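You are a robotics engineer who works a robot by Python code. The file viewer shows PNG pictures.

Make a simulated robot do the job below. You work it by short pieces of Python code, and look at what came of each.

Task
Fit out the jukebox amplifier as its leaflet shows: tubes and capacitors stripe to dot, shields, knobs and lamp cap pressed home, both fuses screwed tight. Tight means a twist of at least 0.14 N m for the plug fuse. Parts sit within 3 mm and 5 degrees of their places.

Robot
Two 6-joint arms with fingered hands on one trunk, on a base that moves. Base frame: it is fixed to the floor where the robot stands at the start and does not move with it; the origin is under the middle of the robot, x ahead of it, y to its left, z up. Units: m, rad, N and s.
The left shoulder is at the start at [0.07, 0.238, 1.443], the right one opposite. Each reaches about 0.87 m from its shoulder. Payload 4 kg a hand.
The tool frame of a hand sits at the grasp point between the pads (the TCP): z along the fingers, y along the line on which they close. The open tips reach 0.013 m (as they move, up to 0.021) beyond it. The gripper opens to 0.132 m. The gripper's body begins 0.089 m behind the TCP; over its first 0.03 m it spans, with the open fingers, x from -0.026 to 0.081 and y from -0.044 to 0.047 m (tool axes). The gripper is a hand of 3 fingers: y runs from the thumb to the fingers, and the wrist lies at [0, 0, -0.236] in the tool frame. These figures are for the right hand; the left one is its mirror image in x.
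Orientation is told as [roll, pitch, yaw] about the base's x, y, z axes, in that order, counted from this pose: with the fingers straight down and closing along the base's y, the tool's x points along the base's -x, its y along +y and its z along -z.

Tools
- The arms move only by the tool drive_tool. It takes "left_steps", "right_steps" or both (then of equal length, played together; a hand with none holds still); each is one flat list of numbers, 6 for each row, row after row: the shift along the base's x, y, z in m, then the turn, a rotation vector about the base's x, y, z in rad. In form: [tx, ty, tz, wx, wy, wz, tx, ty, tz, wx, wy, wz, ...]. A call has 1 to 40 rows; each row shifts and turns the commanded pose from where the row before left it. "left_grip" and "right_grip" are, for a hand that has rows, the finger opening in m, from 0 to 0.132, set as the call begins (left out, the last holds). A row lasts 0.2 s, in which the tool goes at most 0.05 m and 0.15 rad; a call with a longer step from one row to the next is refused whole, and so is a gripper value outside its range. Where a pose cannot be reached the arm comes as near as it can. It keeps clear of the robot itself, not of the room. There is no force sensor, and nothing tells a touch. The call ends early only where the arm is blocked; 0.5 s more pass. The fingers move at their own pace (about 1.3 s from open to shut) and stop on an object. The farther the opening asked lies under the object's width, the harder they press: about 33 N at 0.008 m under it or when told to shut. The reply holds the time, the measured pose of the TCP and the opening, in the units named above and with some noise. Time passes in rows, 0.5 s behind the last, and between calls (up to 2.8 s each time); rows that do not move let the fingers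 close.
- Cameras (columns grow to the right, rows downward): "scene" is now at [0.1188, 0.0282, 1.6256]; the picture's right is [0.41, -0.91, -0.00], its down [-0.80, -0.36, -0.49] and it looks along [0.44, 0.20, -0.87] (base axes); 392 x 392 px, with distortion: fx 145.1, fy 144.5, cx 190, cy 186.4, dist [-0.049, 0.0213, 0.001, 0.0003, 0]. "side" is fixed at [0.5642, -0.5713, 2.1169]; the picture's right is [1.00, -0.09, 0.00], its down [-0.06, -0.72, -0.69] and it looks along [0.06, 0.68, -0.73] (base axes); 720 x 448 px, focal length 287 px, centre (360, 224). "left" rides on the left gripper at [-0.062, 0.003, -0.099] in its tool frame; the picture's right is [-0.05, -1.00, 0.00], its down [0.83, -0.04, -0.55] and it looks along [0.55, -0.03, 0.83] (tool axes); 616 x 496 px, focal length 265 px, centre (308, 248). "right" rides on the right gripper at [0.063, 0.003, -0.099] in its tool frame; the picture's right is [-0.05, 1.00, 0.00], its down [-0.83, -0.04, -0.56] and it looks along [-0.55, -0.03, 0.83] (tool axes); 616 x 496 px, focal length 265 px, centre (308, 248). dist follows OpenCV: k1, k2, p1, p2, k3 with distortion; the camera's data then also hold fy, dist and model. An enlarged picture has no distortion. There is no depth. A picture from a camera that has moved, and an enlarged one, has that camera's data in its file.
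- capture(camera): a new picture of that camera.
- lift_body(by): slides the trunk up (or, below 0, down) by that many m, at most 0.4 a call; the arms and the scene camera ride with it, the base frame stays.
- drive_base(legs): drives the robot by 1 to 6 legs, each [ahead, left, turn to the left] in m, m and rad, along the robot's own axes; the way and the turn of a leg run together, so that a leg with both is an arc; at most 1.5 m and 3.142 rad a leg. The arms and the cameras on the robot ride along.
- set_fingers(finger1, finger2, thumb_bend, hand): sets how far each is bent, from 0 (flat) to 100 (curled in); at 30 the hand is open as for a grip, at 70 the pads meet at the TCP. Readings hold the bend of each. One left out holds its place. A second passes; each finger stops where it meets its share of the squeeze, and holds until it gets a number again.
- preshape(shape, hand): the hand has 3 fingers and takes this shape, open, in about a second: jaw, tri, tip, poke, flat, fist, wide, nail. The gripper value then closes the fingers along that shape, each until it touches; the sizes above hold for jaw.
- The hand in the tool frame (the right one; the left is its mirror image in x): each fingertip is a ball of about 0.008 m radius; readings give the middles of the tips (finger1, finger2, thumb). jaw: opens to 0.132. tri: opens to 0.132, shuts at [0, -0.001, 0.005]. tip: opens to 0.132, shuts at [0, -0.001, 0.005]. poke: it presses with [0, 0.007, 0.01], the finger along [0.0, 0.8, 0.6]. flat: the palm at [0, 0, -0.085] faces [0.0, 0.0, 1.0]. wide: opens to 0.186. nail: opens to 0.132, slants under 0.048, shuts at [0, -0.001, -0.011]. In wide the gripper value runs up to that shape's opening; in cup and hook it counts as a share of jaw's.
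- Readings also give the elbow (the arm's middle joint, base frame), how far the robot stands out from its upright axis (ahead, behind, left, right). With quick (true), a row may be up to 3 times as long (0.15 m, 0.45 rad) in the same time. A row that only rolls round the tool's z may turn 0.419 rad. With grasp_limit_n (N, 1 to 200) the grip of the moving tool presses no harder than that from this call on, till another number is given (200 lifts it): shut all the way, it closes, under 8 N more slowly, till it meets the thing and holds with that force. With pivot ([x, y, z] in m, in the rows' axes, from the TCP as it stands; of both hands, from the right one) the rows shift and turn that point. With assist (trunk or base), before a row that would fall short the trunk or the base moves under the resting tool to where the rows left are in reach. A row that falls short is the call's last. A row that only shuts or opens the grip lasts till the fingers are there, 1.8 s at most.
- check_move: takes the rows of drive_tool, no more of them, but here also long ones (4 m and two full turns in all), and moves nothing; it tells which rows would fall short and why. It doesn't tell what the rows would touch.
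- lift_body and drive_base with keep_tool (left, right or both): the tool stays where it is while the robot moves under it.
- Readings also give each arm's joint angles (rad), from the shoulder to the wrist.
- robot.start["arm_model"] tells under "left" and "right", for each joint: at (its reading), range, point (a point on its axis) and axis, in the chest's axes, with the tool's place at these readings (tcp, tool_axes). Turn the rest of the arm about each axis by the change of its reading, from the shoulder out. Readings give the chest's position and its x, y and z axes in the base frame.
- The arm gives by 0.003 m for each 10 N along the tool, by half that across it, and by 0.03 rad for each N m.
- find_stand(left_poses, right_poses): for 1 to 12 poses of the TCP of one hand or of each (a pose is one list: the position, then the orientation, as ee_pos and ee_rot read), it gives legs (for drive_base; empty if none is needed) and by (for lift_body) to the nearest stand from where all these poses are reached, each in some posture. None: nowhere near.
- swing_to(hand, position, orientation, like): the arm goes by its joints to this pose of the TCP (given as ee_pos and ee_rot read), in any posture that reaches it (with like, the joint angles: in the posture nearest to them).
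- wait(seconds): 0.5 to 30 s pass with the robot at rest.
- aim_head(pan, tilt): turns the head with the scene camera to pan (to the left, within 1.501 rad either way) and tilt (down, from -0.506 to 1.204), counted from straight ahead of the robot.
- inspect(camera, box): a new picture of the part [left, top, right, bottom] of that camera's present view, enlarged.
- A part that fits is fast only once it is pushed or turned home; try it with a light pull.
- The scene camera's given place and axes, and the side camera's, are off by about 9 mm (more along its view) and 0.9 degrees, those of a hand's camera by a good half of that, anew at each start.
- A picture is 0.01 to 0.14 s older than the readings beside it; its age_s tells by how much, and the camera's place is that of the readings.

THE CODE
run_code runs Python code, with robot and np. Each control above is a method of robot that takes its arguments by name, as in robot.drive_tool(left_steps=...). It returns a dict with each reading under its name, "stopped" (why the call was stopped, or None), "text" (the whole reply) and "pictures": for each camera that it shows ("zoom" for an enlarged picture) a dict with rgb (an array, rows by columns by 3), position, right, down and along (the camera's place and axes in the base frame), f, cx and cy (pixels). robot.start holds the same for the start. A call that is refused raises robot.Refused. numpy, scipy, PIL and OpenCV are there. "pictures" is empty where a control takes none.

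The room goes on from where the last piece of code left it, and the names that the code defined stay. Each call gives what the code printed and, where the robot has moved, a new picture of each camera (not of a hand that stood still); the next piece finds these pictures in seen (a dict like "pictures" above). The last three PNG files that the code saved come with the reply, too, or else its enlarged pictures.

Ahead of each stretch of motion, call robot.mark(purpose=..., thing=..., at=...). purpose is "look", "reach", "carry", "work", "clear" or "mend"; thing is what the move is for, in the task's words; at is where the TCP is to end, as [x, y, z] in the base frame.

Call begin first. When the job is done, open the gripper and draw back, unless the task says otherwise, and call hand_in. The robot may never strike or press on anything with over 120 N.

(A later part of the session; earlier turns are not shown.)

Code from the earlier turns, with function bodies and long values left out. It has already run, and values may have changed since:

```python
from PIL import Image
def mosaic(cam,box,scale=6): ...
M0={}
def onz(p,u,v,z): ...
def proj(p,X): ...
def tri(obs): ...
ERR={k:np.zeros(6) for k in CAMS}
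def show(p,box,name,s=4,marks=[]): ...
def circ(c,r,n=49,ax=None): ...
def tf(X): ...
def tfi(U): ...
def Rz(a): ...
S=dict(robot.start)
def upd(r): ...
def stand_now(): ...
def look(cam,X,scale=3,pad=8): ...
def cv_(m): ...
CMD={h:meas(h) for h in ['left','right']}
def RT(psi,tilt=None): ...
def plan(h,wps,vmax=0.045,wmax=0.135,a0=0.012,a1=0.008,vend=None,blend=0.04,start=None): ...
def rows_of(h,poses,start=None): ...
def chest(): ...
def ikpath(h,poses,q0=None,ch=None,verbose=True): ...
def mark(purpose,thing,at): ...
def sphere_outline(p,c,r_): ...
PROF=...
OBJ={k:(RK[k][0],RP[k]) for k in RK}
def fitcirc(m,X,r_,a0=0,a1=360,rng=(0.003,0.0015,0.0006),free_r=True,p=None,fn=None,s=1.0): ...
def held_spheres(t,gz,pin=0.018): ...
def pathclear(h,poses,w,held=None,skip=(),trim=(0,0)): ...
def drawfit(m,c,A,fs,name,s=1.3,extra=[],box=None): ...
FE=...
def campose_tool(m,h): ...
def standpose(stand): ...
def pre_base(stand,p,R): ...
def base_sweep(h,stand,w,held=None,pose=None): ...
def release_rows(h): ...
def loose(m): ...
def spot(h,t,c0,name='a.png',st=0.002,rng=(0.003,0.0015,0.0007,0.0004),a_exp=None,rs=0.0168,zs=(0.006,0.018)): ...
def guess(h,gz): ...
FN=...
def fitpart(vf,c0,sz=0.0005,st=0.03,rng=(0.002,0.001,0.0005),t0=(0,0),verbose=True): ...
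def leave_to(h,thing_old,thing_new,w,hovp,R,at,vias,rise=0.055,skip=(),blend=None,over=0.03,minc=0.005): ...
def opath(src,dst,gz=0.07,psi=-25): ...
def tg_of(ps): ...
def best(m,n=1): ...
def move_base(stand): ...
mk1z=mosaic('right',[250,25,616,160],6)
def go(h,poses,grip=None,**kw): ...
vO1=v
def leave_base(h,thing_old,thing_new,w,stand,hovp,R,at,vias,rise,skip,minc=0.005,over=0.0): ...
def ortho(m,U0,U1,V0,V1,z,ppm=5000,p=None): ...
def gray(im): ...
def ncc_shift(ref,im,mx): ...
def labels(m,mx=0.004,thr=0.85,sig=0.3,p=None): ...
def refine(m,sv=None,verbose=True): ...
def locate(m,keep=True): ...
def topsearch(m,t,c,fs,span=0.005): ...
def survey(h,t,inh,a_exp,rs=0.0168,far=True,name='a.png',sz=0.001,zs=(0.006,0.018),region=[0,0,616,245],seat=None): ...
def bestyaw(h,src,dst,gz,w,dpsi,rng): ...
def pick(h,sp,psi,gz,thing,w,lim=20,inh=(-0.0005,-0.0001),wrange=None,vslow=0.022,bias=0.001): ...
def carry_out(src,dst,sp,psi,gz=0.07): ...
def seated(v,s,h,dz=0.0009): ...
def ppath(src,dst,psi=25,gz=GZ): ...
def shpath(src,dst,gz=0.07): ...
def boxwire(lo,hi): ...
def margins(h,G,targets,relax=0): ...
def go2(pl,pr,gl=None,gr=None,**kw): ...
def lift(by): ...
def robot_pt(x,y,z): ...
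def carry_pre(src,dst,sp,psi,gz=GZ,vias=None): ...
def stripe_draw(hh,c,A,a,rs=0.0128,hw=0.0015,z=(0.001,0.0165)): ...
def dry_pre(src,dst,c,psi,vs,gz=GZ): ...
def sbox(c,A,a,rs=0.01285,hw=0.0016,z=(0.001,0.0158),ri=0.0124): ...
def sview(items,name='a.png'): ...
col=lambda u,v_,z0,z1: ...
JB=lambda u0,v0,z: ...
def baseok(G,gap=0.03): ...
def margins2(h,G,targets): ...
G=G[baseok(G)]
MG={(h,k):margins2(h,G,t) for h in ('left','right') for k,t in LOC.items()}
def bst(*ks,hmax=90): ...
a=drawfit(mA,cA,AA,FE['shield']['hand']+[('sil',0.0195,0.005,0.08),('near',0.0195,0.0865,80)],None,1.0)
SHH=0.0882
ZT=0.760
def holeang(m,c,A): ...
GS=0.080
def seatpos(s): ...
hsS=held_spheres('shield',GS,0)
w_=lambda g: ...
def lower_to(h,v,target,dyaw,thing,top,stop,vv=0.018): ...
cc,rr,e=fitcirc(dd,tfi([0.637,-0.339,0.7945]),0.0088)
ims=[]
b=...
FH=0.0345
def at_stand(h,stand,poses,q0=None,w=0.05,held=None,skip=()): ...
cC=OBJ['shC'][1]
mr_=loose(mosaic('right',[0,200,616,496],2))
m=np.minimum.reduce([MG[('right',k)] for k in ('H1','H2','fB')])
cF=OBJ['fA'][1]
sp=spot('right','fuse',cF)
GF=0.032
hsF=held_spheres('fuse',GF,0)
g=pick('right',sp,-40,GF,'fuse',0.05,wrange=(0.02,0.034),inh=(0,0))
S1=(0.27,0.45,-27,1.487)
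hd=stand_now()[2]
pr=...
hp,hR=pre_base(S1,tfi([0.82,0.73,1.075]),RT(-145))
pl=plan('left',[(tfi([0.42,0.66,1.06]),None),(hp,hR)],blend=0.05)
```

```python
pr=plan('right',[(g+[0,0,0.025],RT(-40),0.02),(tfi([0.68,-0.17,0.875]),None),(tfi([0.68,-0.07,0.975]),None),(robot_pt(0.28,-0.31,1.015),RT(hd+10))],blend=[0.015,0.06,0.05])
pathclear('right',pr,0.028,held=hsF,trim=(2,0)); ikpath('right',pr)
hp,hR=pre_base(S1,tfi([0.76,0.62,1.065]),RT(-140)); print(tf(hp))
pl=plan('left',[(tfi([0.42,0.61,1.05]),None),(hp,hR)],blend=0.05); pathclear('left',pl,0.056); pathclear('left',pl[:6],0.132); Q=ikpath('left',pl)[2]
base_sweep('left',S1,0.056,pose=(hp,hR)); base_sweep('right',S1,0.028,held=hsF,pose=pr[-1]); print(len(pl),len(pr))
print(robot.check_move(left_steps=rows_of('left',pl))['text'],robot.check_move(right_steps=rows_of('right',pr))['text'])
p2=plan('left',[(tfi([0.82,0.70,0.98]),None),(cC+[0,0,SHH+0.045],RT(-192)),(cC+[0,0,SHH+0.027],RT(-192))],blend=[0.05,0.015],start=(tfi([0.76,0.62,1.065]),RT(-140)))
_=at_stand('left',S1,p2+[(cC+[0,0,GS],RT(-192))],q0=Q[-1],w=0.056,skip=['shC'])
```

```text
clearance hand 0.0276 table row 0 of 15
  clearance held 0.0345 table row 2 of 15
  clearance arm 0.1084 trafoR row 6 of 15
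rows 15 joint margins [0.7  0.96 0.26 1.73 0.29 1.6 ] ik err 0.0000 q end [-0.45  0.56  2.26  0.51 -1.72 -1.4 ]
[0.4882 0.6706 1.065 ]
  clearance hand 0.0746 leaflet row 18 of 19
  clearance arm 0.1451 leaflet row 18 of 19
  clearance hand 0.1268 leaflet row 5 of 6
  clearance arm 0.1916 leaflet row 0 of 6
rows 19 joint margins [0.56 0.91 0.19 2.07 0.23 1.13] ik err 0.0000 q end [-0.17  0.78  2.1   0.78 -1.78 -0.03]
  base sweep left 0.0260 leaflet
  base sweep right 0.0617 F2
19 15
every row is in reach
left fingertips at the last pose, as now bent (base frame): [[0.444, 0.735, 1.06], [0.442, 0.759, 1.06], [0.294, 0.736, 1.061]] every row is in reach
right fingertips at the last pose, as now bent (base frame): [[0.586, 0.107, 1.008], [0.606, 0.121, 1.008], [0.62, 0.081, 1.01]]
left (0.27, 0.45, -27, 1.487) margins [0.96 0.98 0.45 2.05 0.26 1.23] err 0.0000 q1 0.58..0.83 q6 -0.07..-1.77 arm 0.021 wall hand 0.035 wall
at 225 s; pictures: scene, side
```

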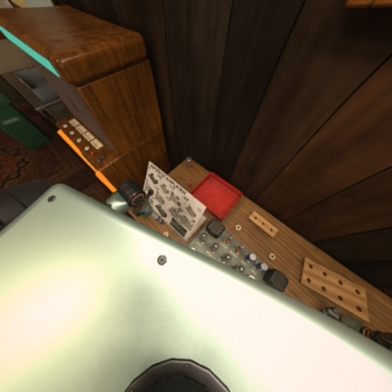

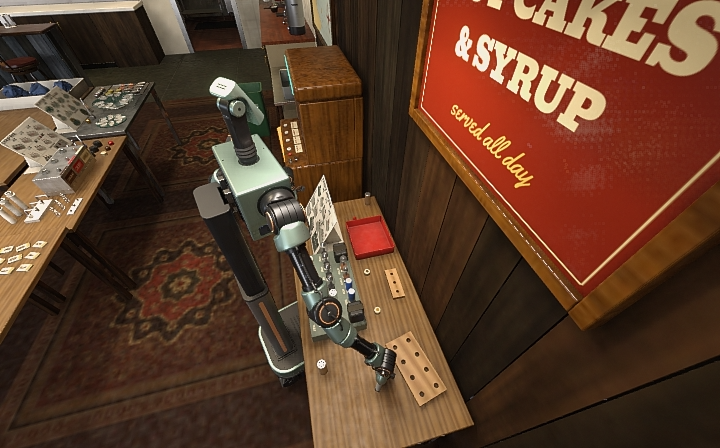

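```python
mark('reach','shield',cC+[0,0,GS])
go2(pl,pr,gl=0.056)
move_base(S1)
p2=plan('left',[(tfi([0.82,0.70,0.98]),None),(cC+[0,0,SHH+0.045],RT(-192)),(cC+[0,0,SHH+0.027],RT(-192))],blend=[0.05,0.015])
pathclear('left',p2,0.056); ikpath('left',p2+[(cC+[0,0,GS],RT(-192))])
```

```text
left U [0.4874 0.6695 1.0651] meas-cmd mm [-0.8 -1.1  0.1] deg [-0.34  0.03  0.07] w 0.0558 chest z 1.4866 t 229.4
right U [ 0.6164 -0.0055  1.0121] meas-cmd mm [-1.   0.2 -2.9] deg [-0.03  0.05 -0.6 ] w 0.0264 chest z 1.4866 t 229.4
stand [  0.268   0.453 -27.312   1.486]
right U [0.3738 0.0485 1.0134] meas-cmd mm [-0.3 -0.5 -1.2] deg [-0.13 -0.02 -0.13] w 0.0263 chest z 1.4859 t 232.4
left U [0.7573 0.6199 1.0656] meas-cmd mm [-0.2 -0.3  0.2] deg [-0.32  0.11  0.08] w 0.0558 chest z 1.4859 t 232.4
  clearance hand 0.0197 shC row 11 of 12
  clearance arm 0.0214 wall row 11 of 12
rows 13 joint margins [0.95 0.98 0.43 2.05 0.25 1.25] ik err 0.0000 q end [ 0.23  0.58  0.78  0.63 -1.13 -1.75]
at 232 s; pictures: scene, right, left, side
```

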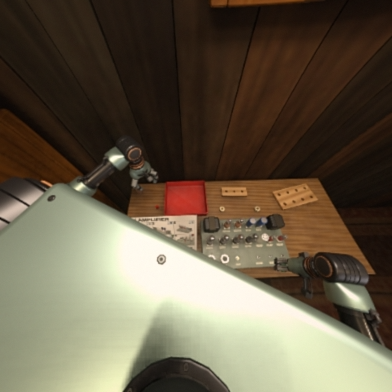

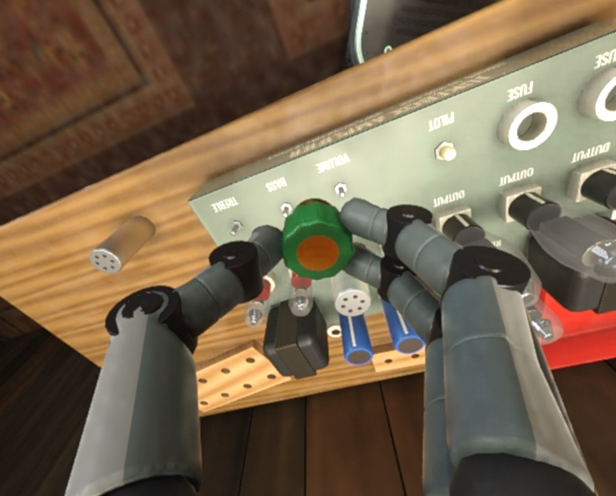

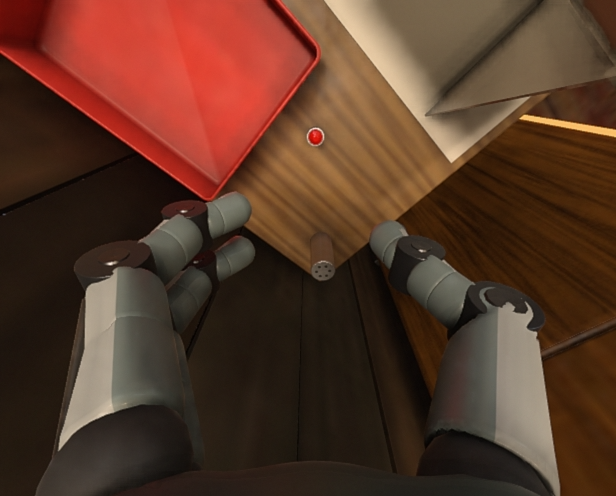

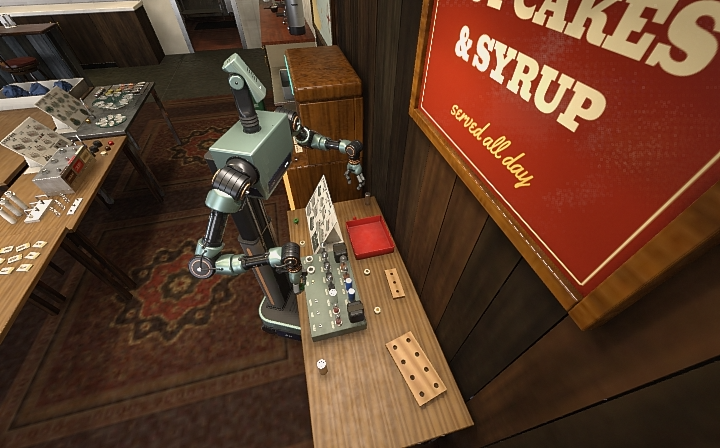

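```python
mR=locate(mosaic('right',[200,40,616,260],5)); mC=locate(mosaic('scene',[195,205,300,280],6))
dS=look('side',[tfi([0.425,0.25,0.84])],6); dS['view']=M0['side']['view']
Hs={'H1':tfi([0.4247,0.316,0.848]),'H2':tfi([0.4247,0.246,0.848])}
for k,X in Hs.items():
    ob=[]
    for m_ in ([mR] if k=='H2' else [vO1['m']])+[mC,dS]:
        cc,rr,e=fitcirc(m_,X,0.0198,rng=(0.0015,0.0008,0.0005),fn=FN['bright']); print(k,m_['cam'],np.round(tf(cc),4),round(rr,5),round(e,2)); ob.append((cv_(m_),*proj(cv_(m_),cc)))
    X=tri(ob); print(k,'tri',tf(X),[np.round(proj(p,X)-[u,v_],1) for p,u,v_ in ob]); Hs[k]=X
ims=[]
for m_,X in [(mR,tfi([0.4247,0.176,0.846])),(mR,Hs['H2']),(mk1z,tfi([0.4247,0.176,0.846]))]:
    p=cv_(m_); uv=proj(p,X-[0,0,0.006]); r_=0.034*m_['f']/((X-p['position'])@p['along'])
    ims.append(show(p,[uv[0]-r_,uv[1]-r_,uv[0]+r_,uv[1]+r_],None,250/r_,[X,circ(X,0.0198),circ(X,0.0127)] if X is Hs['H2'] else [X,circ(X,0.005)])[:499,:499])
Image.fromarray(np.hstack(ims)).save('a.png')
mLc=loose(look('left',circ(tfi([0.7535,0.6265,0.77]),0.02,9),6)); mLs=loose(look('left',[cC,cC+[0,0,SHH]],6,25))
cc,rr,e=fitcirc(mLs,cC+[0,0,SHH],0.0178,rng=(0.006,0.003,0.001)); print('shC by left',tf(cc),rr,e)
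a=show(cv_(mLc),[0,0,616,496],None,1,[circ(tfi([0.7535,0.6265,0.76]),0.0115)]); b=show(cv_(mLs),[0,0,616,496],None,1,[circ(cC+[0,0,SHH],0.0178),circ(cC,0.019)]); Image.fromarray(np.hstack([a,b])).save('b.png')
```

```text
refine right 14 dv [-1.68 -0.69  1.63  0.6   2.23  0.47] rms 0.20
  refine scene 27 dv [ 0.85  0.41  0.44 -0.67  0.89 -0.01] rms 0.18
H1 right [0.4246 0.3162 0.848 ] 0.01942 0.21
H1 scene [0.4224 0.3174 0.848 ] 0.01838 0.11
code34:26: RuntimeWarning: divide by zero encountered in divide
  e,g=edges(m,uv,n,max(rg*ppm,2.0),s,fn); w=np.minimum(g/np.median(g),1)
code34:26: RuntimeWarning: invalid value encountered in divide
  e,g=edges(m,uv,n,max(rg*ppm,2.0),s,fn); w=np.minimum(g/np.median(g),1)
Traceback (most recent call last):
  File "code124", line 7, in <module>
    cc,rr,e=fitcirc(m_,X,0.0198,rng=(0.0015,0.0008,0.0005),fn=FN['bright']); print(k,m_['cam'],np.round(tf(cc),4),round(rr,5),round(e,2)); ob.append((cv_(m_),*proj(cv_(m_),cc)))
            ~~~~~~~^^^^^^^^^^^^^^^^^^^^^^^^^^^^^^^^^^^^^^^^^^^^^^^^^^^^^^^^
  File "code34", line 28, in fitcirc
    s_=least_squares(f,x,loss='cauchy',f_scale=0.7); x=s_.x
ValueError: Residuals are not finite in the initial point.
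at 232 s; pictures: 1175_zoom.png, 1176_zoom.png, 1178_zoom.png
```

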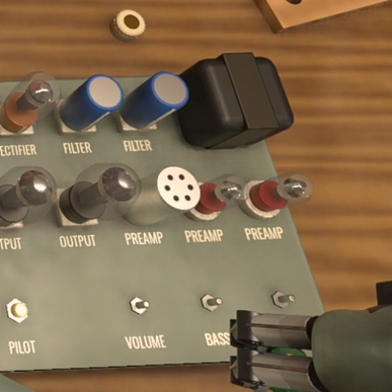

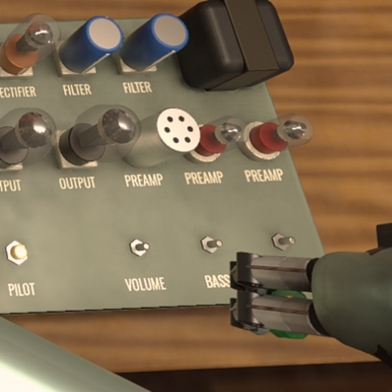

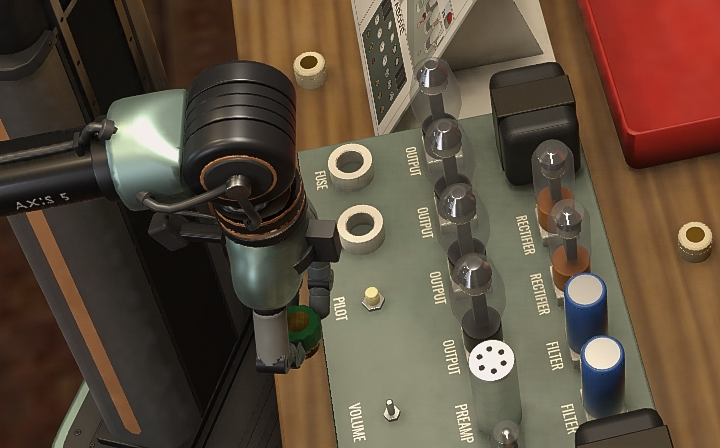

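```python
Hs={'H1':tfi([0.4247,0.316,0.848]),'H2':tfi([0.4247,0.246,0.848])}
for k,X in Hs.items():
    ob=[]
    for m_ in ([mR,mC] if k=='H2' else [vO1['m']])+[dS]:
        cc,rr,e=fitcirc(m_,X,0.0196,rng=(0.001,0.0007,0.0005)); print(k,m_['cam'],np.round(tf(cc),4),round(rr,5),round(e,2)); ob.append((cv_(m_),*proj(cv_(m_),cc)))
    X=tri(ob); print(k,'tri',tf(X),[np.round(proj(p,X)-[u,v_],1) for p,u,v_ in ob]); Hs[k]=X
ims=[]
for m_,X in [(mR,tfi([0.4247,0.176,0.846])),(mR,Hs['H2']),(mk1z,tfi([0.4247,0.176,0.846]))]:
    p=cv_(m_); uv=proj(p,X-[0,0,0.006]); r_=0.034*m_['f']/((X-p['position'])@p['along'])
    ims.append(show(p,[uv[0]-r_,uv[1]-r_,uv[0]+r_,uv[1]+r_],None,250/r_,[X,circ(X,0.0195),circ(X,0.0127)] if X is Hs['H2'] else [X,circ(X,0.005)])[:499,:499])
Image.fromarray(np.hstack(ims)).save('a.png')
mLc=loose(look('left',circ(tfi([0.7535,0.6265,0.77]),0.02,9),6)); mLs=loose(look('left',[cC,cC+[0,0,SHH]],6,25))
cc,rr,e=fitcirc(mLs,cC+[0,0,SHH],0.0178,rng=(0.006,0.003,0.001)); print('shC by left',tf(cc),rr,e)
a=show(cv_(mLc),[0,0,616,496],None,1,[circ(tfi([0.7535,0.6265,0.76]),0.0115)]); b=show(cv_(mLs),[0,0,616,496],None,1,[circ(cC+[0,0,SHH],0.0178),circ(cC,0.019)]); Image.fromarray(np.hstack([a,b])).save('b.png')
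```

```text
H1 right [0.4247 0.3162 0.848 ] 0.0201 0.16
H1 side [0.4249 0.3169 0.848 ] 0.02001 0.05
H1 tri [0.425  0.3159 0.8493] [array([-0.1,  0.1]), array([-0., -0.])]
H2 right [0.4255 0.2469 0.848 ] 0.02007 0.14
H2 scene [0.425  0.2457 0.848 ] 0.02009 0.05
H2 side [0.4248 0.2469 0.848 ] 0.02003 0.05
H2 tri [0.4249 0.246  0.8493] [array([-0. , -0.1]), array([0., 0.]), array([ 0.1, -0. ])]
shC by left [0.8784 0.7619 0.8482] 0.017813323815862793 0.30151106137988204
at 232 s; pictures: a.png, b.png
```

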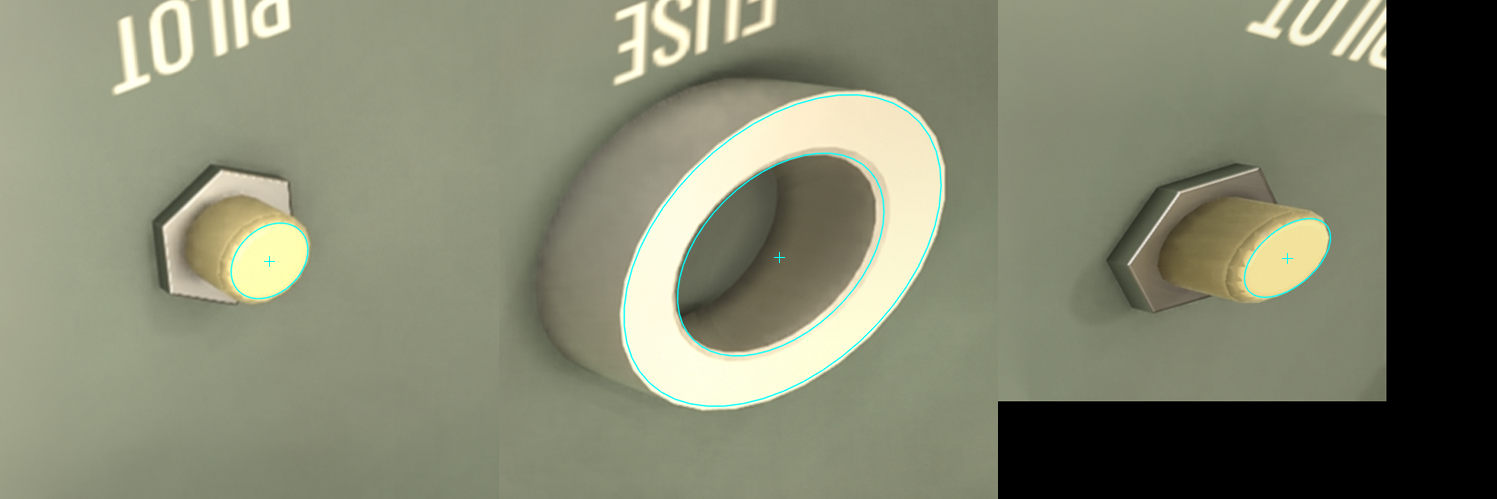

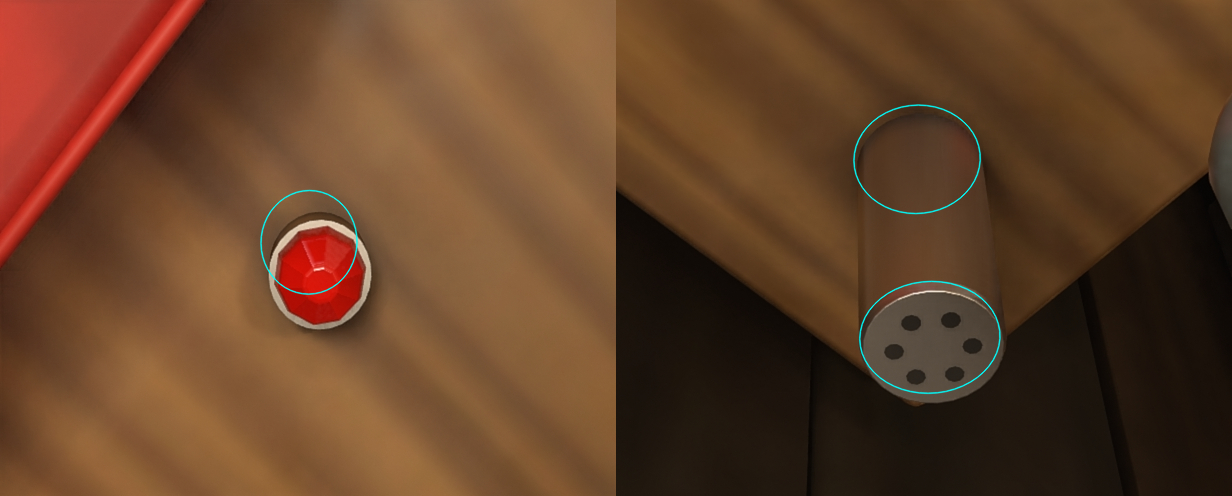

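```python
ZH=0.8495; HOLD={'H1':tfi([0.4248,0.316,ZH]),'H2':tfi([0.4248,0.246,ZH])}; PIL=tfi([0.4247,0.176,0.846])
PROF['holder']=[(0.02,0),(0.02,0.02)]; OBJ['H1']=('holder',HOLD['H1']-[0,0,0.02]); OBJ['H2']=('holder',HOLD['H2']-[0,0,0.02])
cC=tfi([0.8772,0.760,ZT])
p2=plan('left',[(tfi([0.82,0.70,0.98]),None),(cC+[0,0,SHH+0.045],RT(-192)),(cC+[0,0,SHH+0.027],RT(-192))],blend=[0.05,0.015])
mark('reach','shield',cC+[0,0,GS]); go('left',p2)
sp=spot('left','shield',cC,rng=(0.004,0.002,0.001,0.0005)); print(holeang(sp['h'],sp['c'],sp['A']))
```

```text
rows 12 joint margins [0.95 1.04 0.43 2.05 0.25 1.34] ik err 0.0000 q end [ 0.14  0.64  0.98  0.68 -1.24 -1.66]
left U [0.8762 0.7592 0.8746] meas-cmd mm [-1.  -0.8 -0.6] deg [-0.06  0.25  0.12] w 0.0558 chest z 1.4878 t 235.2
  fit mm:  le/near -0.09~0.12; le/full 0.13~0.05; le/sil 0.03~0.06;
part - expected [1.48 0.77 0.03] lean [-0.04 -0.03] tool-cmd [-1.25 -0.49  1.33]
(np.float64(18.2), np.float64(0.58))
at 235 s; pictures: scene, left, side, a.png
```

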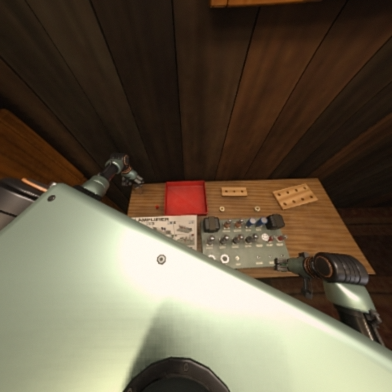

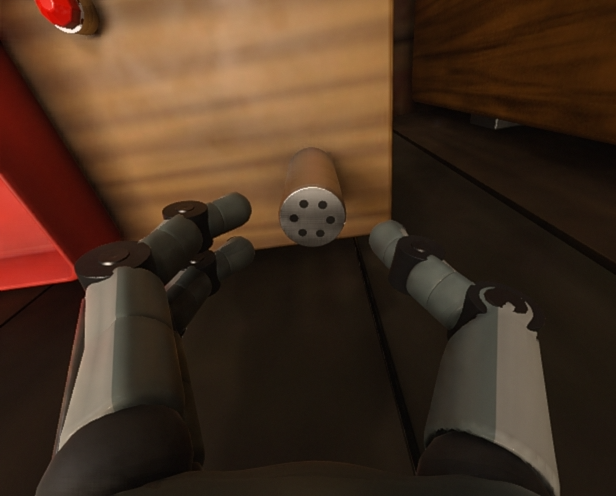

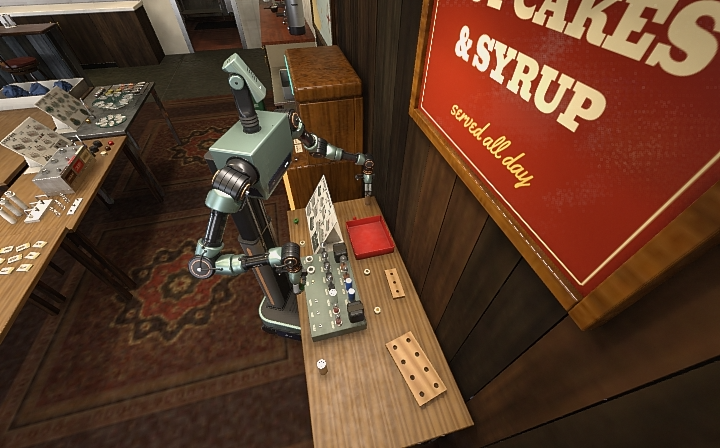

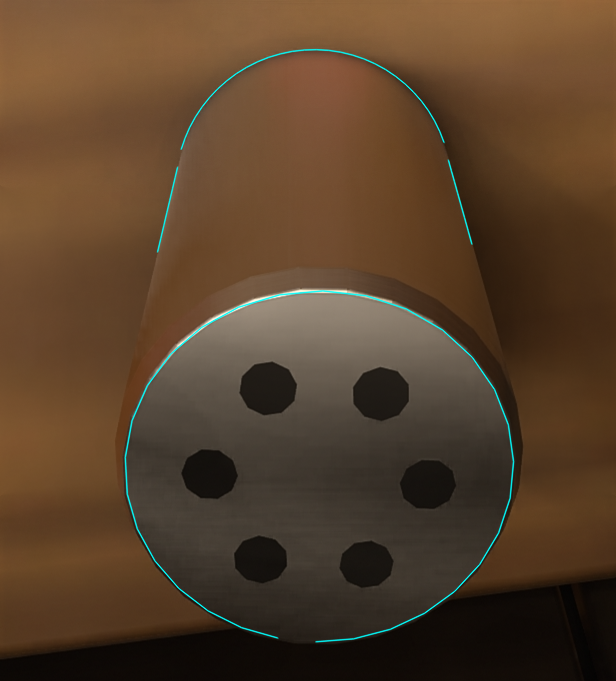

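```python
mt=loose(mosaic('left',[200,180,420,290],6)); p=cv_(mt); pt,Rt=campose_tool(mt,'left')
tips=np.mean([upd(robot.capture(camera='left'))['left_fingertips'] if False else robot.capture(camera='left').get('left_fingertips',S['left_fingertips']) for _ in range(6)],0); print(tips)
mk=[sphere_outline(p,pt+Rt@t,0.008) for t in tips]
show(p,[0,0,mt['rgb'].shape[1],mt['rgb'].shape[0]],'a.png',1.0,mk)
mcap2=loose(mosaic('left',[10,0,113,83],6)); Image.fromarray(mcap2['rgb']).save('b.png'); print(ERR)
```

```text
[[-0.0121  0.0362  0.0054]
 [ 0.0118  0.0358  0.0048]
 [ 0.0002 -0.0368  0.0045]]
{'scene': array([ 0.0049,  0.0031,  0.0049,  0.0153, -0.0097, -0.0101]), 'side': array([ 0.0012,  0.0002,  0.0048, -0.0002, -0.0029, -0.0017]), 'left': array([-0.0004,  0.0016, -0.0031,  0.0148, -0.0033,  0.0016]), 'right': array([ 0.0004, -0.0033,  0.0003,  0.0012, -0.0042,  0.0052])}
at 235 s; pictures: a.png, b.png
```

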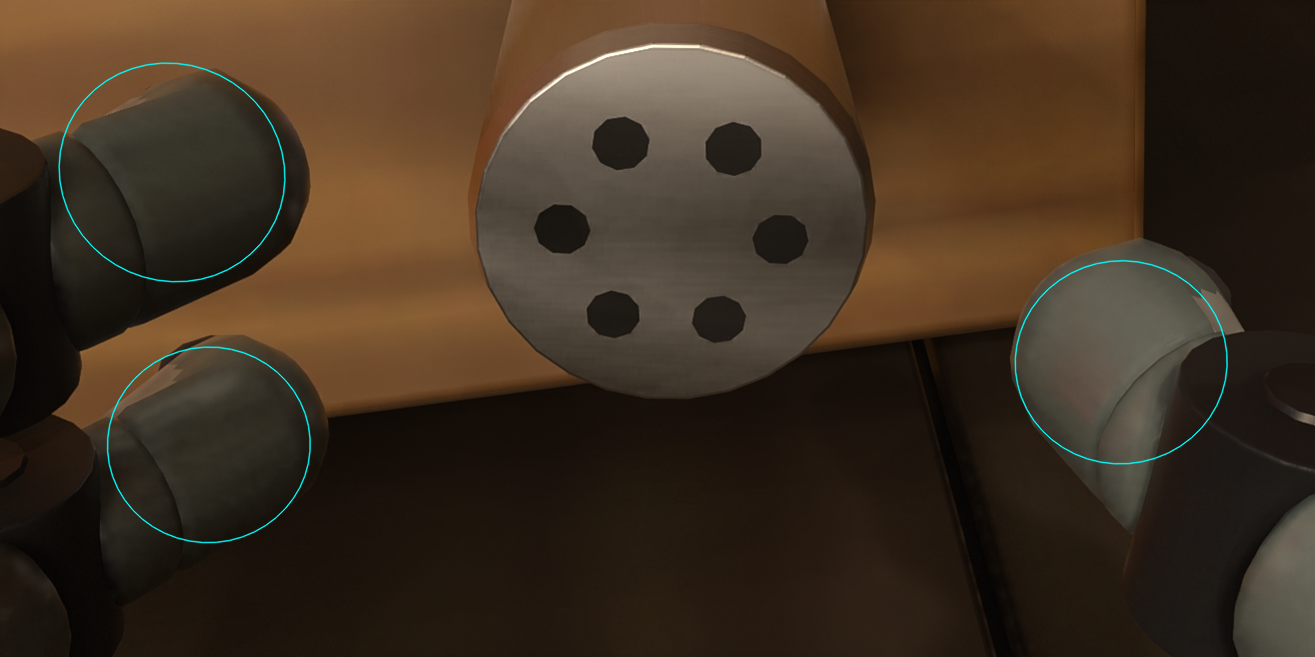

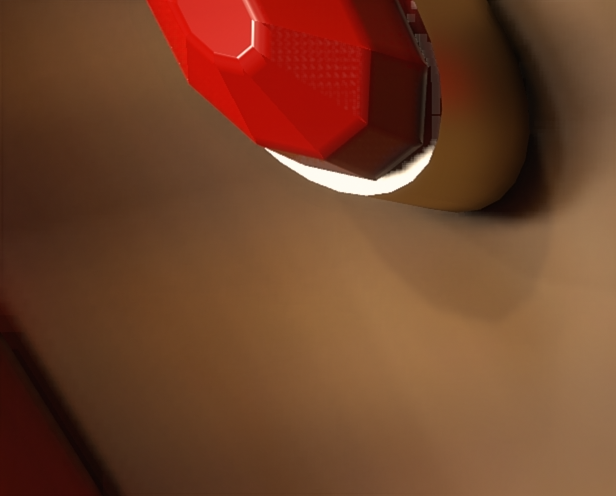

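```python
g=sp['c']+[0,0,GS]; o_=OBJ.pop('shC',None); PSI=-240.2
hov=seatpos('P2')+[0,0,GS+0.0895]
for S2 in [(-0.1,-0.14,-40,1.487),(-0.08,-0.2,-35,1.487),(-0.05,-0.28,-28,1.487)]:
  for cp in ([0.80,0.64,1.065],):
    pl=plan('left',[(g+[0,0,0.02],RT(-192),0.02),(tfi([0.84,0.715,0.96]),None),(tfi(cp),RT(PSI+stand_now()[2]-S2[2]))],blend=[0.01,0.05],start=(g,RT(-192)))
    Q=ikpath('left',pl)[2]; pathclear('left',pl,0.032,held=hsS,trim=(2,0))
    base_sweep('left',S2,0.032,held=hsS,pose=pl[-1]); base_sweep('right',S2,0.028,held=hsF)
    c0,R0=chest(); c1,R1=standpose(S2); pe=R1@Rz(-S['robot x, y, heading'][2])@(pl[-1][0]-np.r_[S['robot x, y, heading'][:2],c1[2]])+c1; print('after base',tf(pe))
    p3=plan('left',[(hov+[0,0,0.02],RT(PSI)),(hov,RT(PSI))],start=(pe,RT(PSI)),blend=0.015)
    _=at_stand('left',S2,p3+[(hov-[0,0,z],RT(PSI)) for z in (0.04,0.095)],q0=Q[-1],w=0.032,skip=['P2'])
    _=at_stand('left',S2,[(OBJ['shA'][1]+[0,0,GS+z],RT(-252)) for z in (0,0.05,0.1,0.17)],q0=Q[-1],w=0.056,skip=['shA'])
```

```text
rows 11 joint margins [1.02 0.99 0.56 2.02 0.27 1.26] ik err 0.0000 q end [-0.1   0.83  1.96  0.84 -1.73 -1.64]
  clearance hand 0.0333 wall row 0 of 11
  clearance held 0.0495 table row 2 of 11
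  clearance arm 0.0194 wall row 0 of 11
  base sweep left 0.0338 O4
  base sweep right 0.1133 O4
after base [ 0.4596 -0.0746  1.065 ]
left (-0.1, -0.14, -40, 1.487) margins [ 1.29  0.61  0.42 -0.56 -0.48 -0.82] err 0.2851 q1 0.21..0.26 q6 -3.78..-3.82 arm 0.033 chassis hand -0.043 chassis
left (-0.1, -0.14, -40, 1.487) margins [ 1.46  0.42  0.03 -0.3  -0.64 -0.84] err 0.3012 q1 0.01..0.05 q6 -3.85..-3.82 arm 0.059 chassis hand -0.035 table
rows 11 joint margins [ 1.48  0.6   0.05 -0.08 -1.04 -1.38] ik err 0.5093 q end [ 0.4   0.2   0.08 -2.88 -2.61 -3.64]
  clearance hand -0.0284 table row 0 of 11
  clearance held 0.0597 wall row 2 of 11
  clearance arm 0.0077 leaflet row 2 of 11
  base sweep left -0.0616 O4
  base sweep right 0.1133 O4
after base [ 0.4718 -0.086   1.065 ]
left (-0.08, -0.2, -35, 1.487) margins [ 1.47  0.61  0.05 -0.05 -0.67 -0.64] err 0.2874 q1 0.21..0.26 q6 -3.63..-3.64 arm 0.026 chassis hand -0.043 chassis
left (-0.08, -0.2, -35, 1.487) margins [ 1.49  0.41  0.05 -0.27 -0.7  -0.77] err 0.3130 q1 0.01..0.02 q6 -3.77..-3.74 arm 0.064 chassis hand -0.035 table
rows 11 joint margins [ 1.48  0.6   0.07 -0.1  -1.1  -1.4 ] ik err 0.5088 q end [ 0.39  0.2   0.11 -2.88 -2.6  -3.52]
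  clearance hand -0.0277 table row 0 of 11
  clearance held 0.0602 wall row 2 of 11
  clearance arm 0.0068 leaflet row 3 of 11
  base sweep left -0.0636 O4
  base sweep right 0.1133 O4
after base [ 0.4838 -0.0996  1.065 ]
left (-0.05, -0.28, -28, 1.487) margins [ 1.45  0.61  0.07 -0.04 -0.66 -0.52] err 0.2889 q1 0.21..0.27 q6 -3.51..-3.52 arm 0.025 chassis hand -0.043 chassis
left (-0.05, -0.28, -28, 1.487) margins [ 1.44  0.42  0.07 -0.27 -0.72 -0.64] err 0.3013 q1 0.02..0.02 q6 -3.64..-3.61 arm 0.071 chassis hand -0.035 table
at 235 s; pictures: none, as the robot has not moved
```

```python
print(R0)
R0=np.diag([-1.,1.,-1.]); print(np.round(RT(-192),3), np.round(CMD['left'][1],3))
```

```text
[[ 0.9523  0.3051  0.    ]
 [-0.3051  0.9523 -0.    ]
 [-0.      0.      1.    ]]
[[ 0.999 -0.043  0.   ]
 [-0.043 -0.999  0.   ]
 [ 0.     0.    -1.   ]] [[ 0.999 -0.043  0.   ]
 [-0.043 -0.999 -0.   ]
 [ 0.     0.    -1.   ]]
at 235 s; pictures: none, as the robot has not moved
```

```python
def after_base(stand,p,R):
    cs,Rs_=standpose(stand); x,y,th=S['robot x, y, heading']; D=Rs_@Rz(-th); return D@(p-[x,y,cs[2]])+cs,D@R
for S2 in [(-0.1,-0.14,-40,1.487),(-0.08,-0.2,-35,1.487),(-0.05,-0.28,-28,1.487)]:
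  for cp in ([0.80,0.64,1.06],):
    pl=plan('left',[(g+[0,0,0.02],RT(-192),0.02),(tfi([0.84,0.715,0.96]),None),(tfi(cp),RT(PSI+stand_now()[2]-S2[2]))],blend=[0.01,0.05],start=(g,RT(-192)))
    Q=ikpath('left',pl)[2]; pathclear('left',pl,0.032,held=hsS,trim=(2,0))
    base_sweep('left',S2,0.032,held=hsS,pose=pl[-1]); base_sweep('right',S2,0.028,held=hsF)
    pe,Re=after_base(S2,*pl[-1]); print('after base',tf(pe))
    p3=plan('left',[(hov+[0,0,0.02],RT(PSI)),(hov,RT(PSI))],start=(pe,Re),blend=0.015)
    _=at_stand('left',S2,p3+[(hov-[0,0,z],RT(PSI)) for z in (0.04,0.095)],q0=Q[-1],w=0.032,skip=['P2'])
    _=at_stand('left',S2,[(OBJ['shA'][1]+[0,0,GS+z],RT(-252)) for z in (0,0.05,0.1,0.17)],q0=Q[-1],w=0.056,skip=['shA'])
```

```text
rows 11 joint margins [1.02 0.99 0.57 2.04 0.28 1.26] ik err 0.0000 q end [-0.1   0.82  1.95  0.82 -1.73 -1.65]
  clearance hand 0.0333 wall row 0 of 11
  clearance held 0.0488 table row 2 of 11
  clearance arm 0.0194 wall row 0 of 11
  base sweep left 0.0304 O4
  base sweep right 0.1133 O4
after base [ 0.4596 -0.0746  1.06  ]
left (-0.1, -0.14, -40, 1.487) margins [1.02 1.04 0.59 1.96 0.3  0.95] err 0.0000 q1 0.64..0.92 q6 -1.67..-2.06 arm 0.089 P1 hand 0.016 P3
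left (-0.1, -0.14, -40, 1.487) margins [1.25 0.43 0.74 2.81 0.11 0.86] err 0.0000 q1 0.03..0.05 q6 -2.14..-2.12 arm 0.153 P3 hand 0.067 table
rows 11 joint margins [1.02 0.99 0.57 2.04 0.28 1.26] ik err 0.0000 q end [-0.1   0.82  1.95  0.82 -1.73 -1.74]
  clearance hand 0.0333 wall row 0 of 11
  clearance held 0.0488 table row 2 of 11
  clearance arm 0.0194 wall row 0 of 11
  base sweep left 0.0320 R2
  base sweep right 0.1133 O4
after base [ 0.4718 -0.086   1.06  ]
left (-0.08, -0.2, -35, 1.487) margins [0.97 1.06 0.59 1.92 0.3  0.87] err 0.0000 q1 0.66..0.96 q6 -1.75..-2.13 arm 0.089 P1 hand 0.016 P3
left (-0.08, -0.2, -35, 1.487) margins [1.15 0.43 0.63 2.81 0.09 0.78] err 0.0000 q1 0.03..0.05 q6 -2.22..-2.20 arm 0.153 P3 hand 0.067 table
rows 11 joint margins [1.02 1.   0.57 2.04 0.28 1.14] ik err 0.0000 q end [-0.1   0.82  1.95  0.82 -1.73 -1.86]
  clearance hand 0.0333 wall row 0 of 11
  clearance held 0.0504 table row 2 of 11
  clearance arm 0.0194 wall row 0 of 11
  base sweep left 0.0320 R2
  base sweep right 0.1133 O4
after base [ 0.4838 -0.0996  1.06  ]
left (-0.05, -0.28, -28, 1.487) margins [0.93 1.09 0.59 1.88 0.3  0.75] err 0.0000 q1 0.69..1.00 q6 -1.87..-2.25 arm 0.089 P1 hand 0.016 P3
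left (-0.05, -0.28, -28, 1.487) margins [1.04 0.45 0.51 2.78 0.09 0.66] err 0.0000 q1 0.04..0.08 q6 -2.34..-2.30 arm 0.153 P3 hand 0.067 table
at 235 s; pictures: none, as the robot has not moved
```

```python
S2=(-0.1,-0.14,-40,1.487); cp=tfi([0.815,0.675,1.058])
mk_=lambda g:plan('left',[(g+[0,0,0.02],RT(-192),0.02),(tfi([0.845,0.725,0.96]),None),(cp,RT(PSI+stand_now()[2]-S2[2]))],blend=[0.01,0.05],start=(g,RT(-192)))
pl=mk_(g); mm,em,Q=ikpath('left',pl); base_sweep('left',S2,0.032,held=hsS,pose=pl[-1]); assert em<0.001 and Q[-1][1]<1.2
g=pick('left',sp,-192,GS,'shield',0.056,wrange=(0.027,0.04),inh=(0,-0.0006),bias=0.0005)
mark('carry','shield',seatpos('P2')+[0,0,GS]); go('left',mk_(g))
hq=loose(look('left',np.r_[circ(CMD['left'][0]-[0,0,GS],0.02,9),circ(CMD['left'][0]+[0,0,0.008],0.02,9)],6,8)); cq,Aq=fitpart([(hq,FE['shield']['hand'],1)],CMD['left'][0]-[0,0,GS],sz=0.002,st=0.05,rng=(0.004,0.002,0.001,0.0005)); drawfit(hq,cq,Aq,FE['shield']['hand'],'a.png',0.8)
pt,Rt=campose_tool(hq,'left'); print('in hand',Rt.T@(cq-pt)*1000,np.degrees(Aq[:2,2]))
```

```text
rows 10 joint margins [1.   1.   0.63 1.92 0.41 1.26] ik err 0.0000 q end [-0.15  0.96  1.88  0.95 -1.6  -1.67]
  base sweep left 0.0300 R1
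rows 4 joint margins [1.31 0.98 0.71 2.19 0.79 1.24] ik err 0.0000 q end [ 0.25  0.58  0.74  0.63 -1.12 -1.77]
left U [0.8788 0.7589 0.8382] meas-cmd mm [-0.2 -1.4 -1.8] deg [-0.16  0.33 -0.39] w 0.0558 chest z 1.4878 t 236.3
left U [0.8787 0.7589 0.8382] meas-cmd mm [-0.3 -1.4 -1.8] deg [-0.16  0.33 -0.39] w 0.0307 chest z 1.4877 t 237.8
tips [[-0.0115, 0.0237, 0.0039], [0.012, 0.0221, 0.0051], [0.0011, -0.0236, 0.0041]] [60.0, 61.0, 61.0]
rows 10 joint margins [1.   0.99 0.63 1.92 0.41 1.27] ik err 0.0000 q end [-0.15  0.96  1.88  0.95 -1.6  -1.67]
left U [0.8138 0.6743 1.0559] meas-cmd mm [-1.2 -0.7 -2.1] deg [ 0.36 -0.14 -0.06] w 0.0299 chest z 1.4877 t 240.2
  fit mm:  le/near -0.04~0.04; le/full -0.01~0.02; le/sil 0.03~0.00;
in hand [ 0.8093 -1.0009 79.5025] [-1.487 -0.38 ]
at 240 s; pictures: scene, left, side, a.png
```

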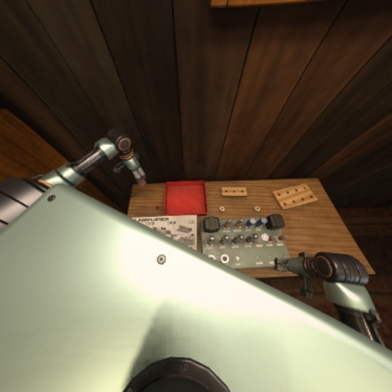

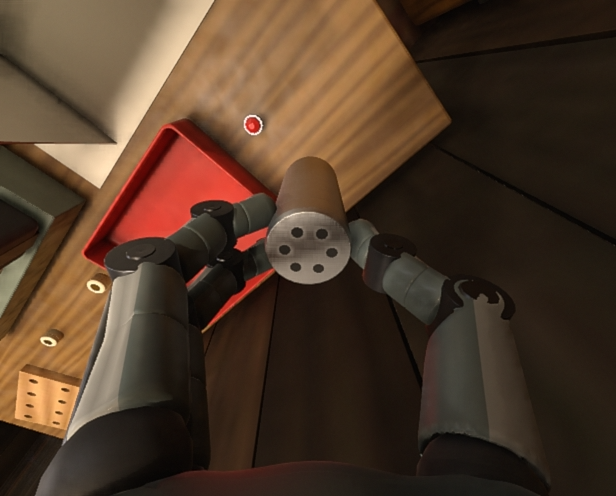

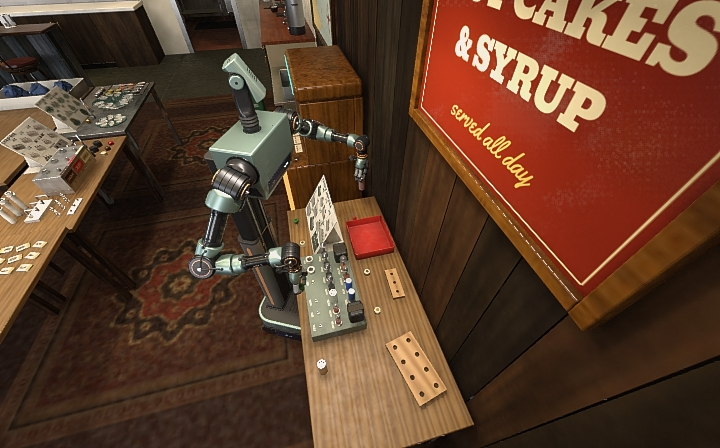

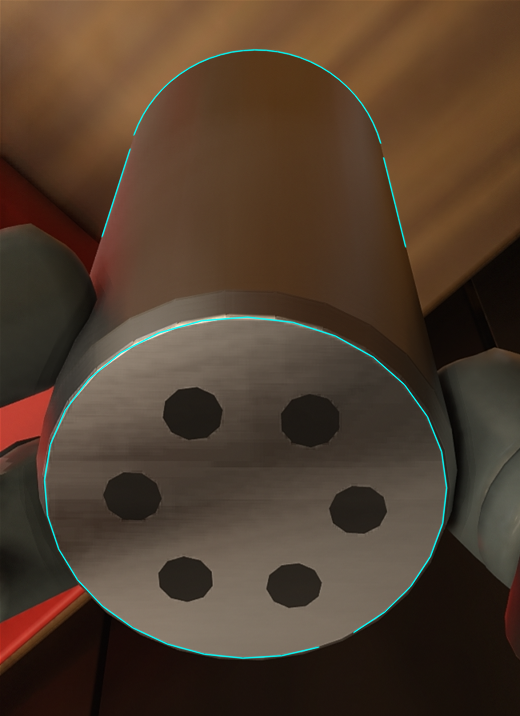

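```python
mLc2=loose(look('left',circ(tfi([0.7535,0.6265,0.77]),0.02,9),6))
move_base(S2)
hov=seatpos('P2')+[0,0,GS+0.0905]
p3=plan('left',[(hov+[0,0,0.02],RT(PSI)),(hov,RT(PSI))],blend=0.015); pathclear('left',p3,0.032,held=hsS)
mL=locate(mosaic('left',[0,0,616,260],3)); Image.fromarray(mL['rgb']).save('a.png'); print(list(mL['view']['obs']))
```

```text
stand [ -0.098  -0.135 -39.458   1.488]
right U [-0.079 -0.556  1.013] meas-cmd mm [-0.2 -0.9 -1.1] deg [-0.18  0.04 -0.12] w 0.0258 chest z 1.4878 t 244.2
left U [ 0.4861 -0.0402  1.0557] meas-cmd mm [ 0.5 -1.7 -1.2] deg [ 0.23  0.06 -0.2 ] w 0.0299 chest z 1.4878 t 244.2
  clearance hand 0.0739 P1 row 4 of 5
  clearance held 0.0111 P2 row 4 of 5
  clearance arm 0.1676 O4 row 4 of 5
  refine left 14 dv [-1.26  0.69 -1.34  0.66  0.78  0.49] rms 0.21
['L1b', 'L2a', 'L2b', 'L3a', 'L3b', 'L8a', 'L8b', 'L9a', 'L9b', 'L10a', 'L13a', 'L13b', 'L14a', 'L14b']
at 244 s; pictures: scene, right, left, side, a.png
```

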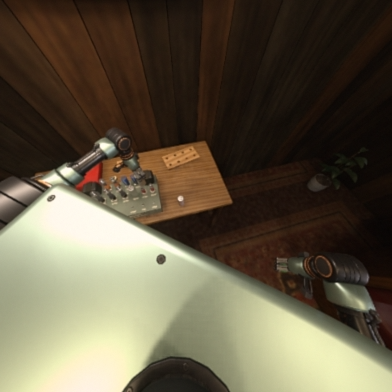

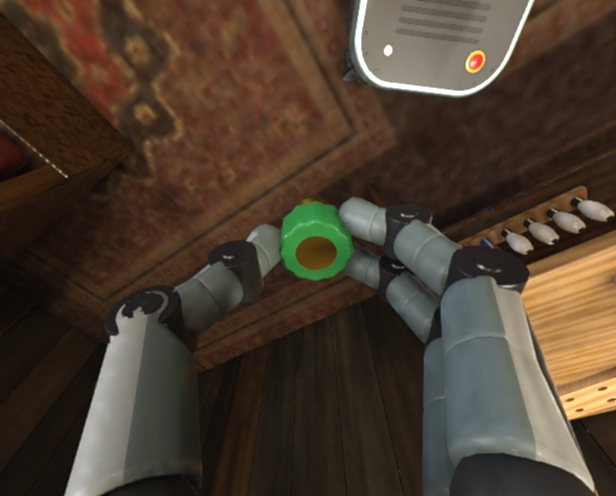

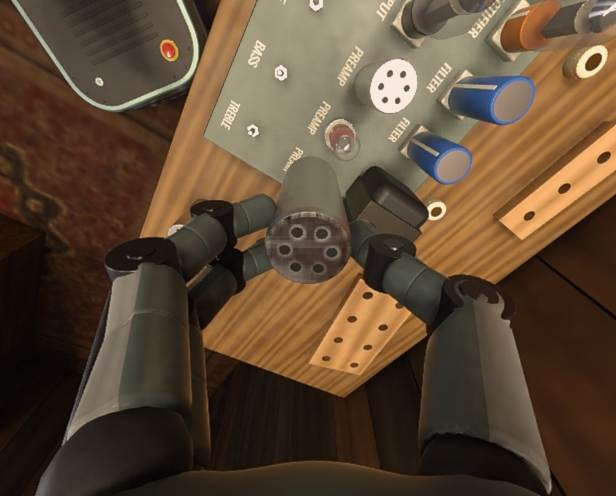

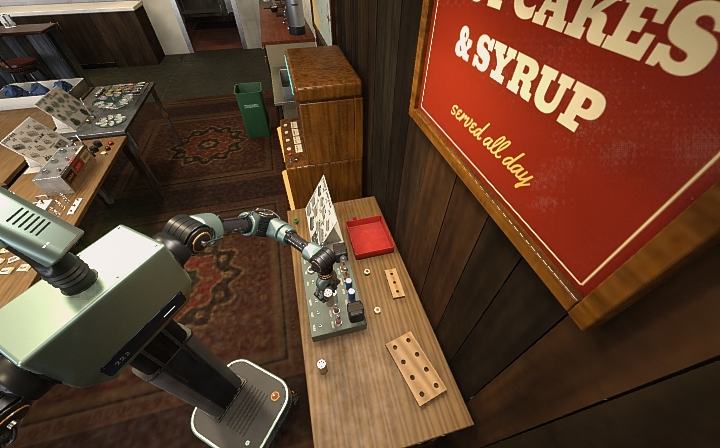

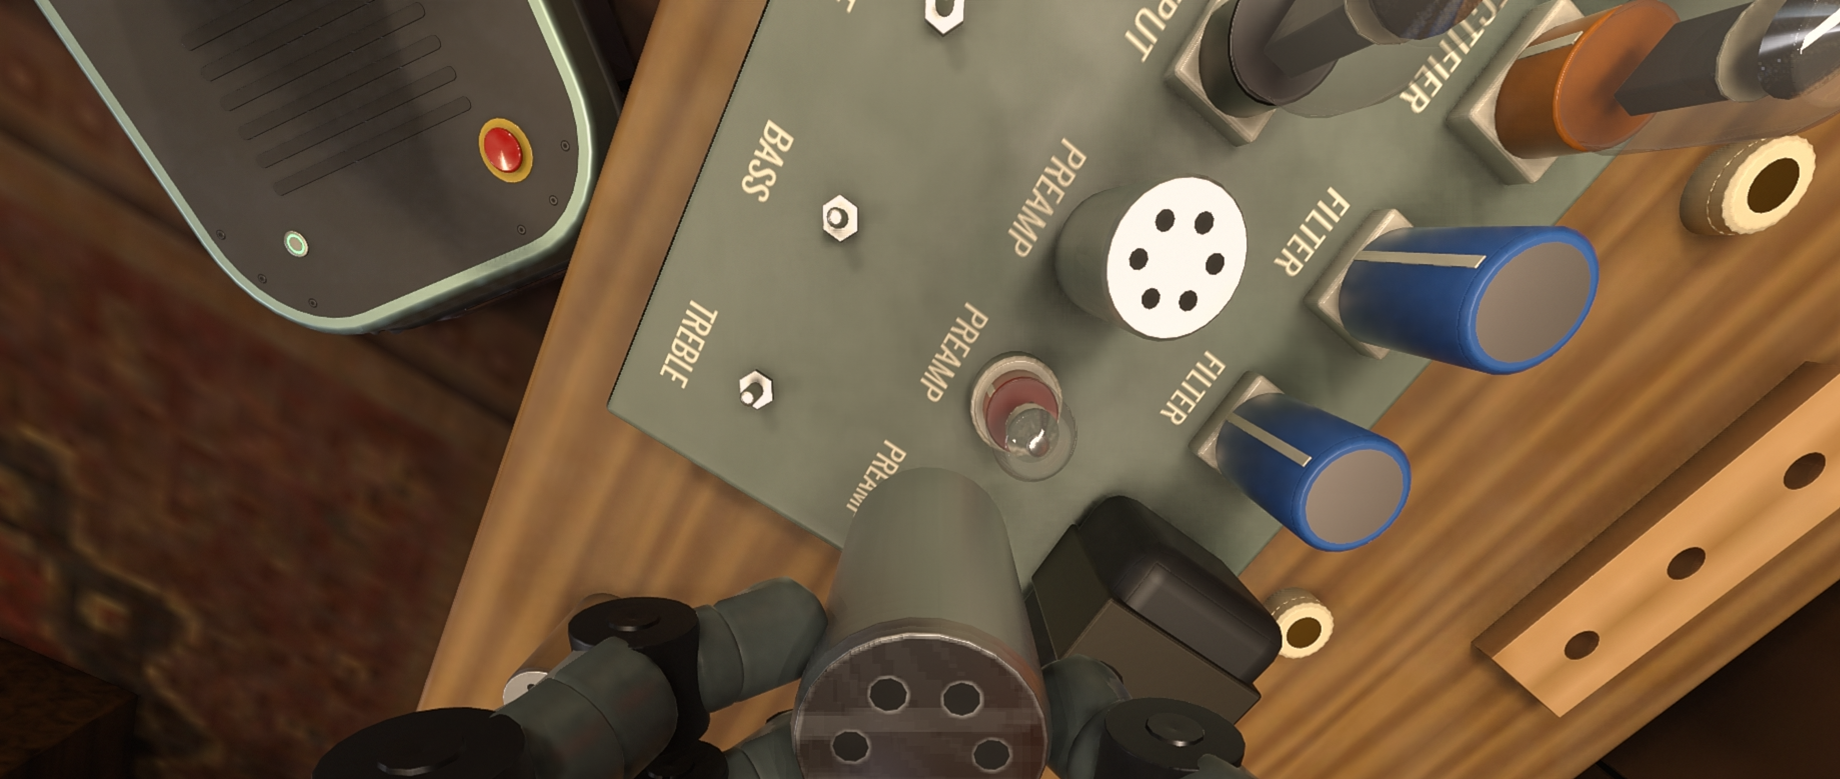

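```python
mU=loose(mosaic('right',[410,140,616,305],6)); Image.fromarray(mU['rgb']).save('a.png')
mU2=loose(mosaic('scene',[150,180,250,260],6)); Image.fromarray(mU2['rgb']).save('b.png')
p=cv_(mU); print(tf(p['position']))
```

```text
[-0.133  -0.5194  1.1108]
at 244 s; pictures: a.png, b.png
```

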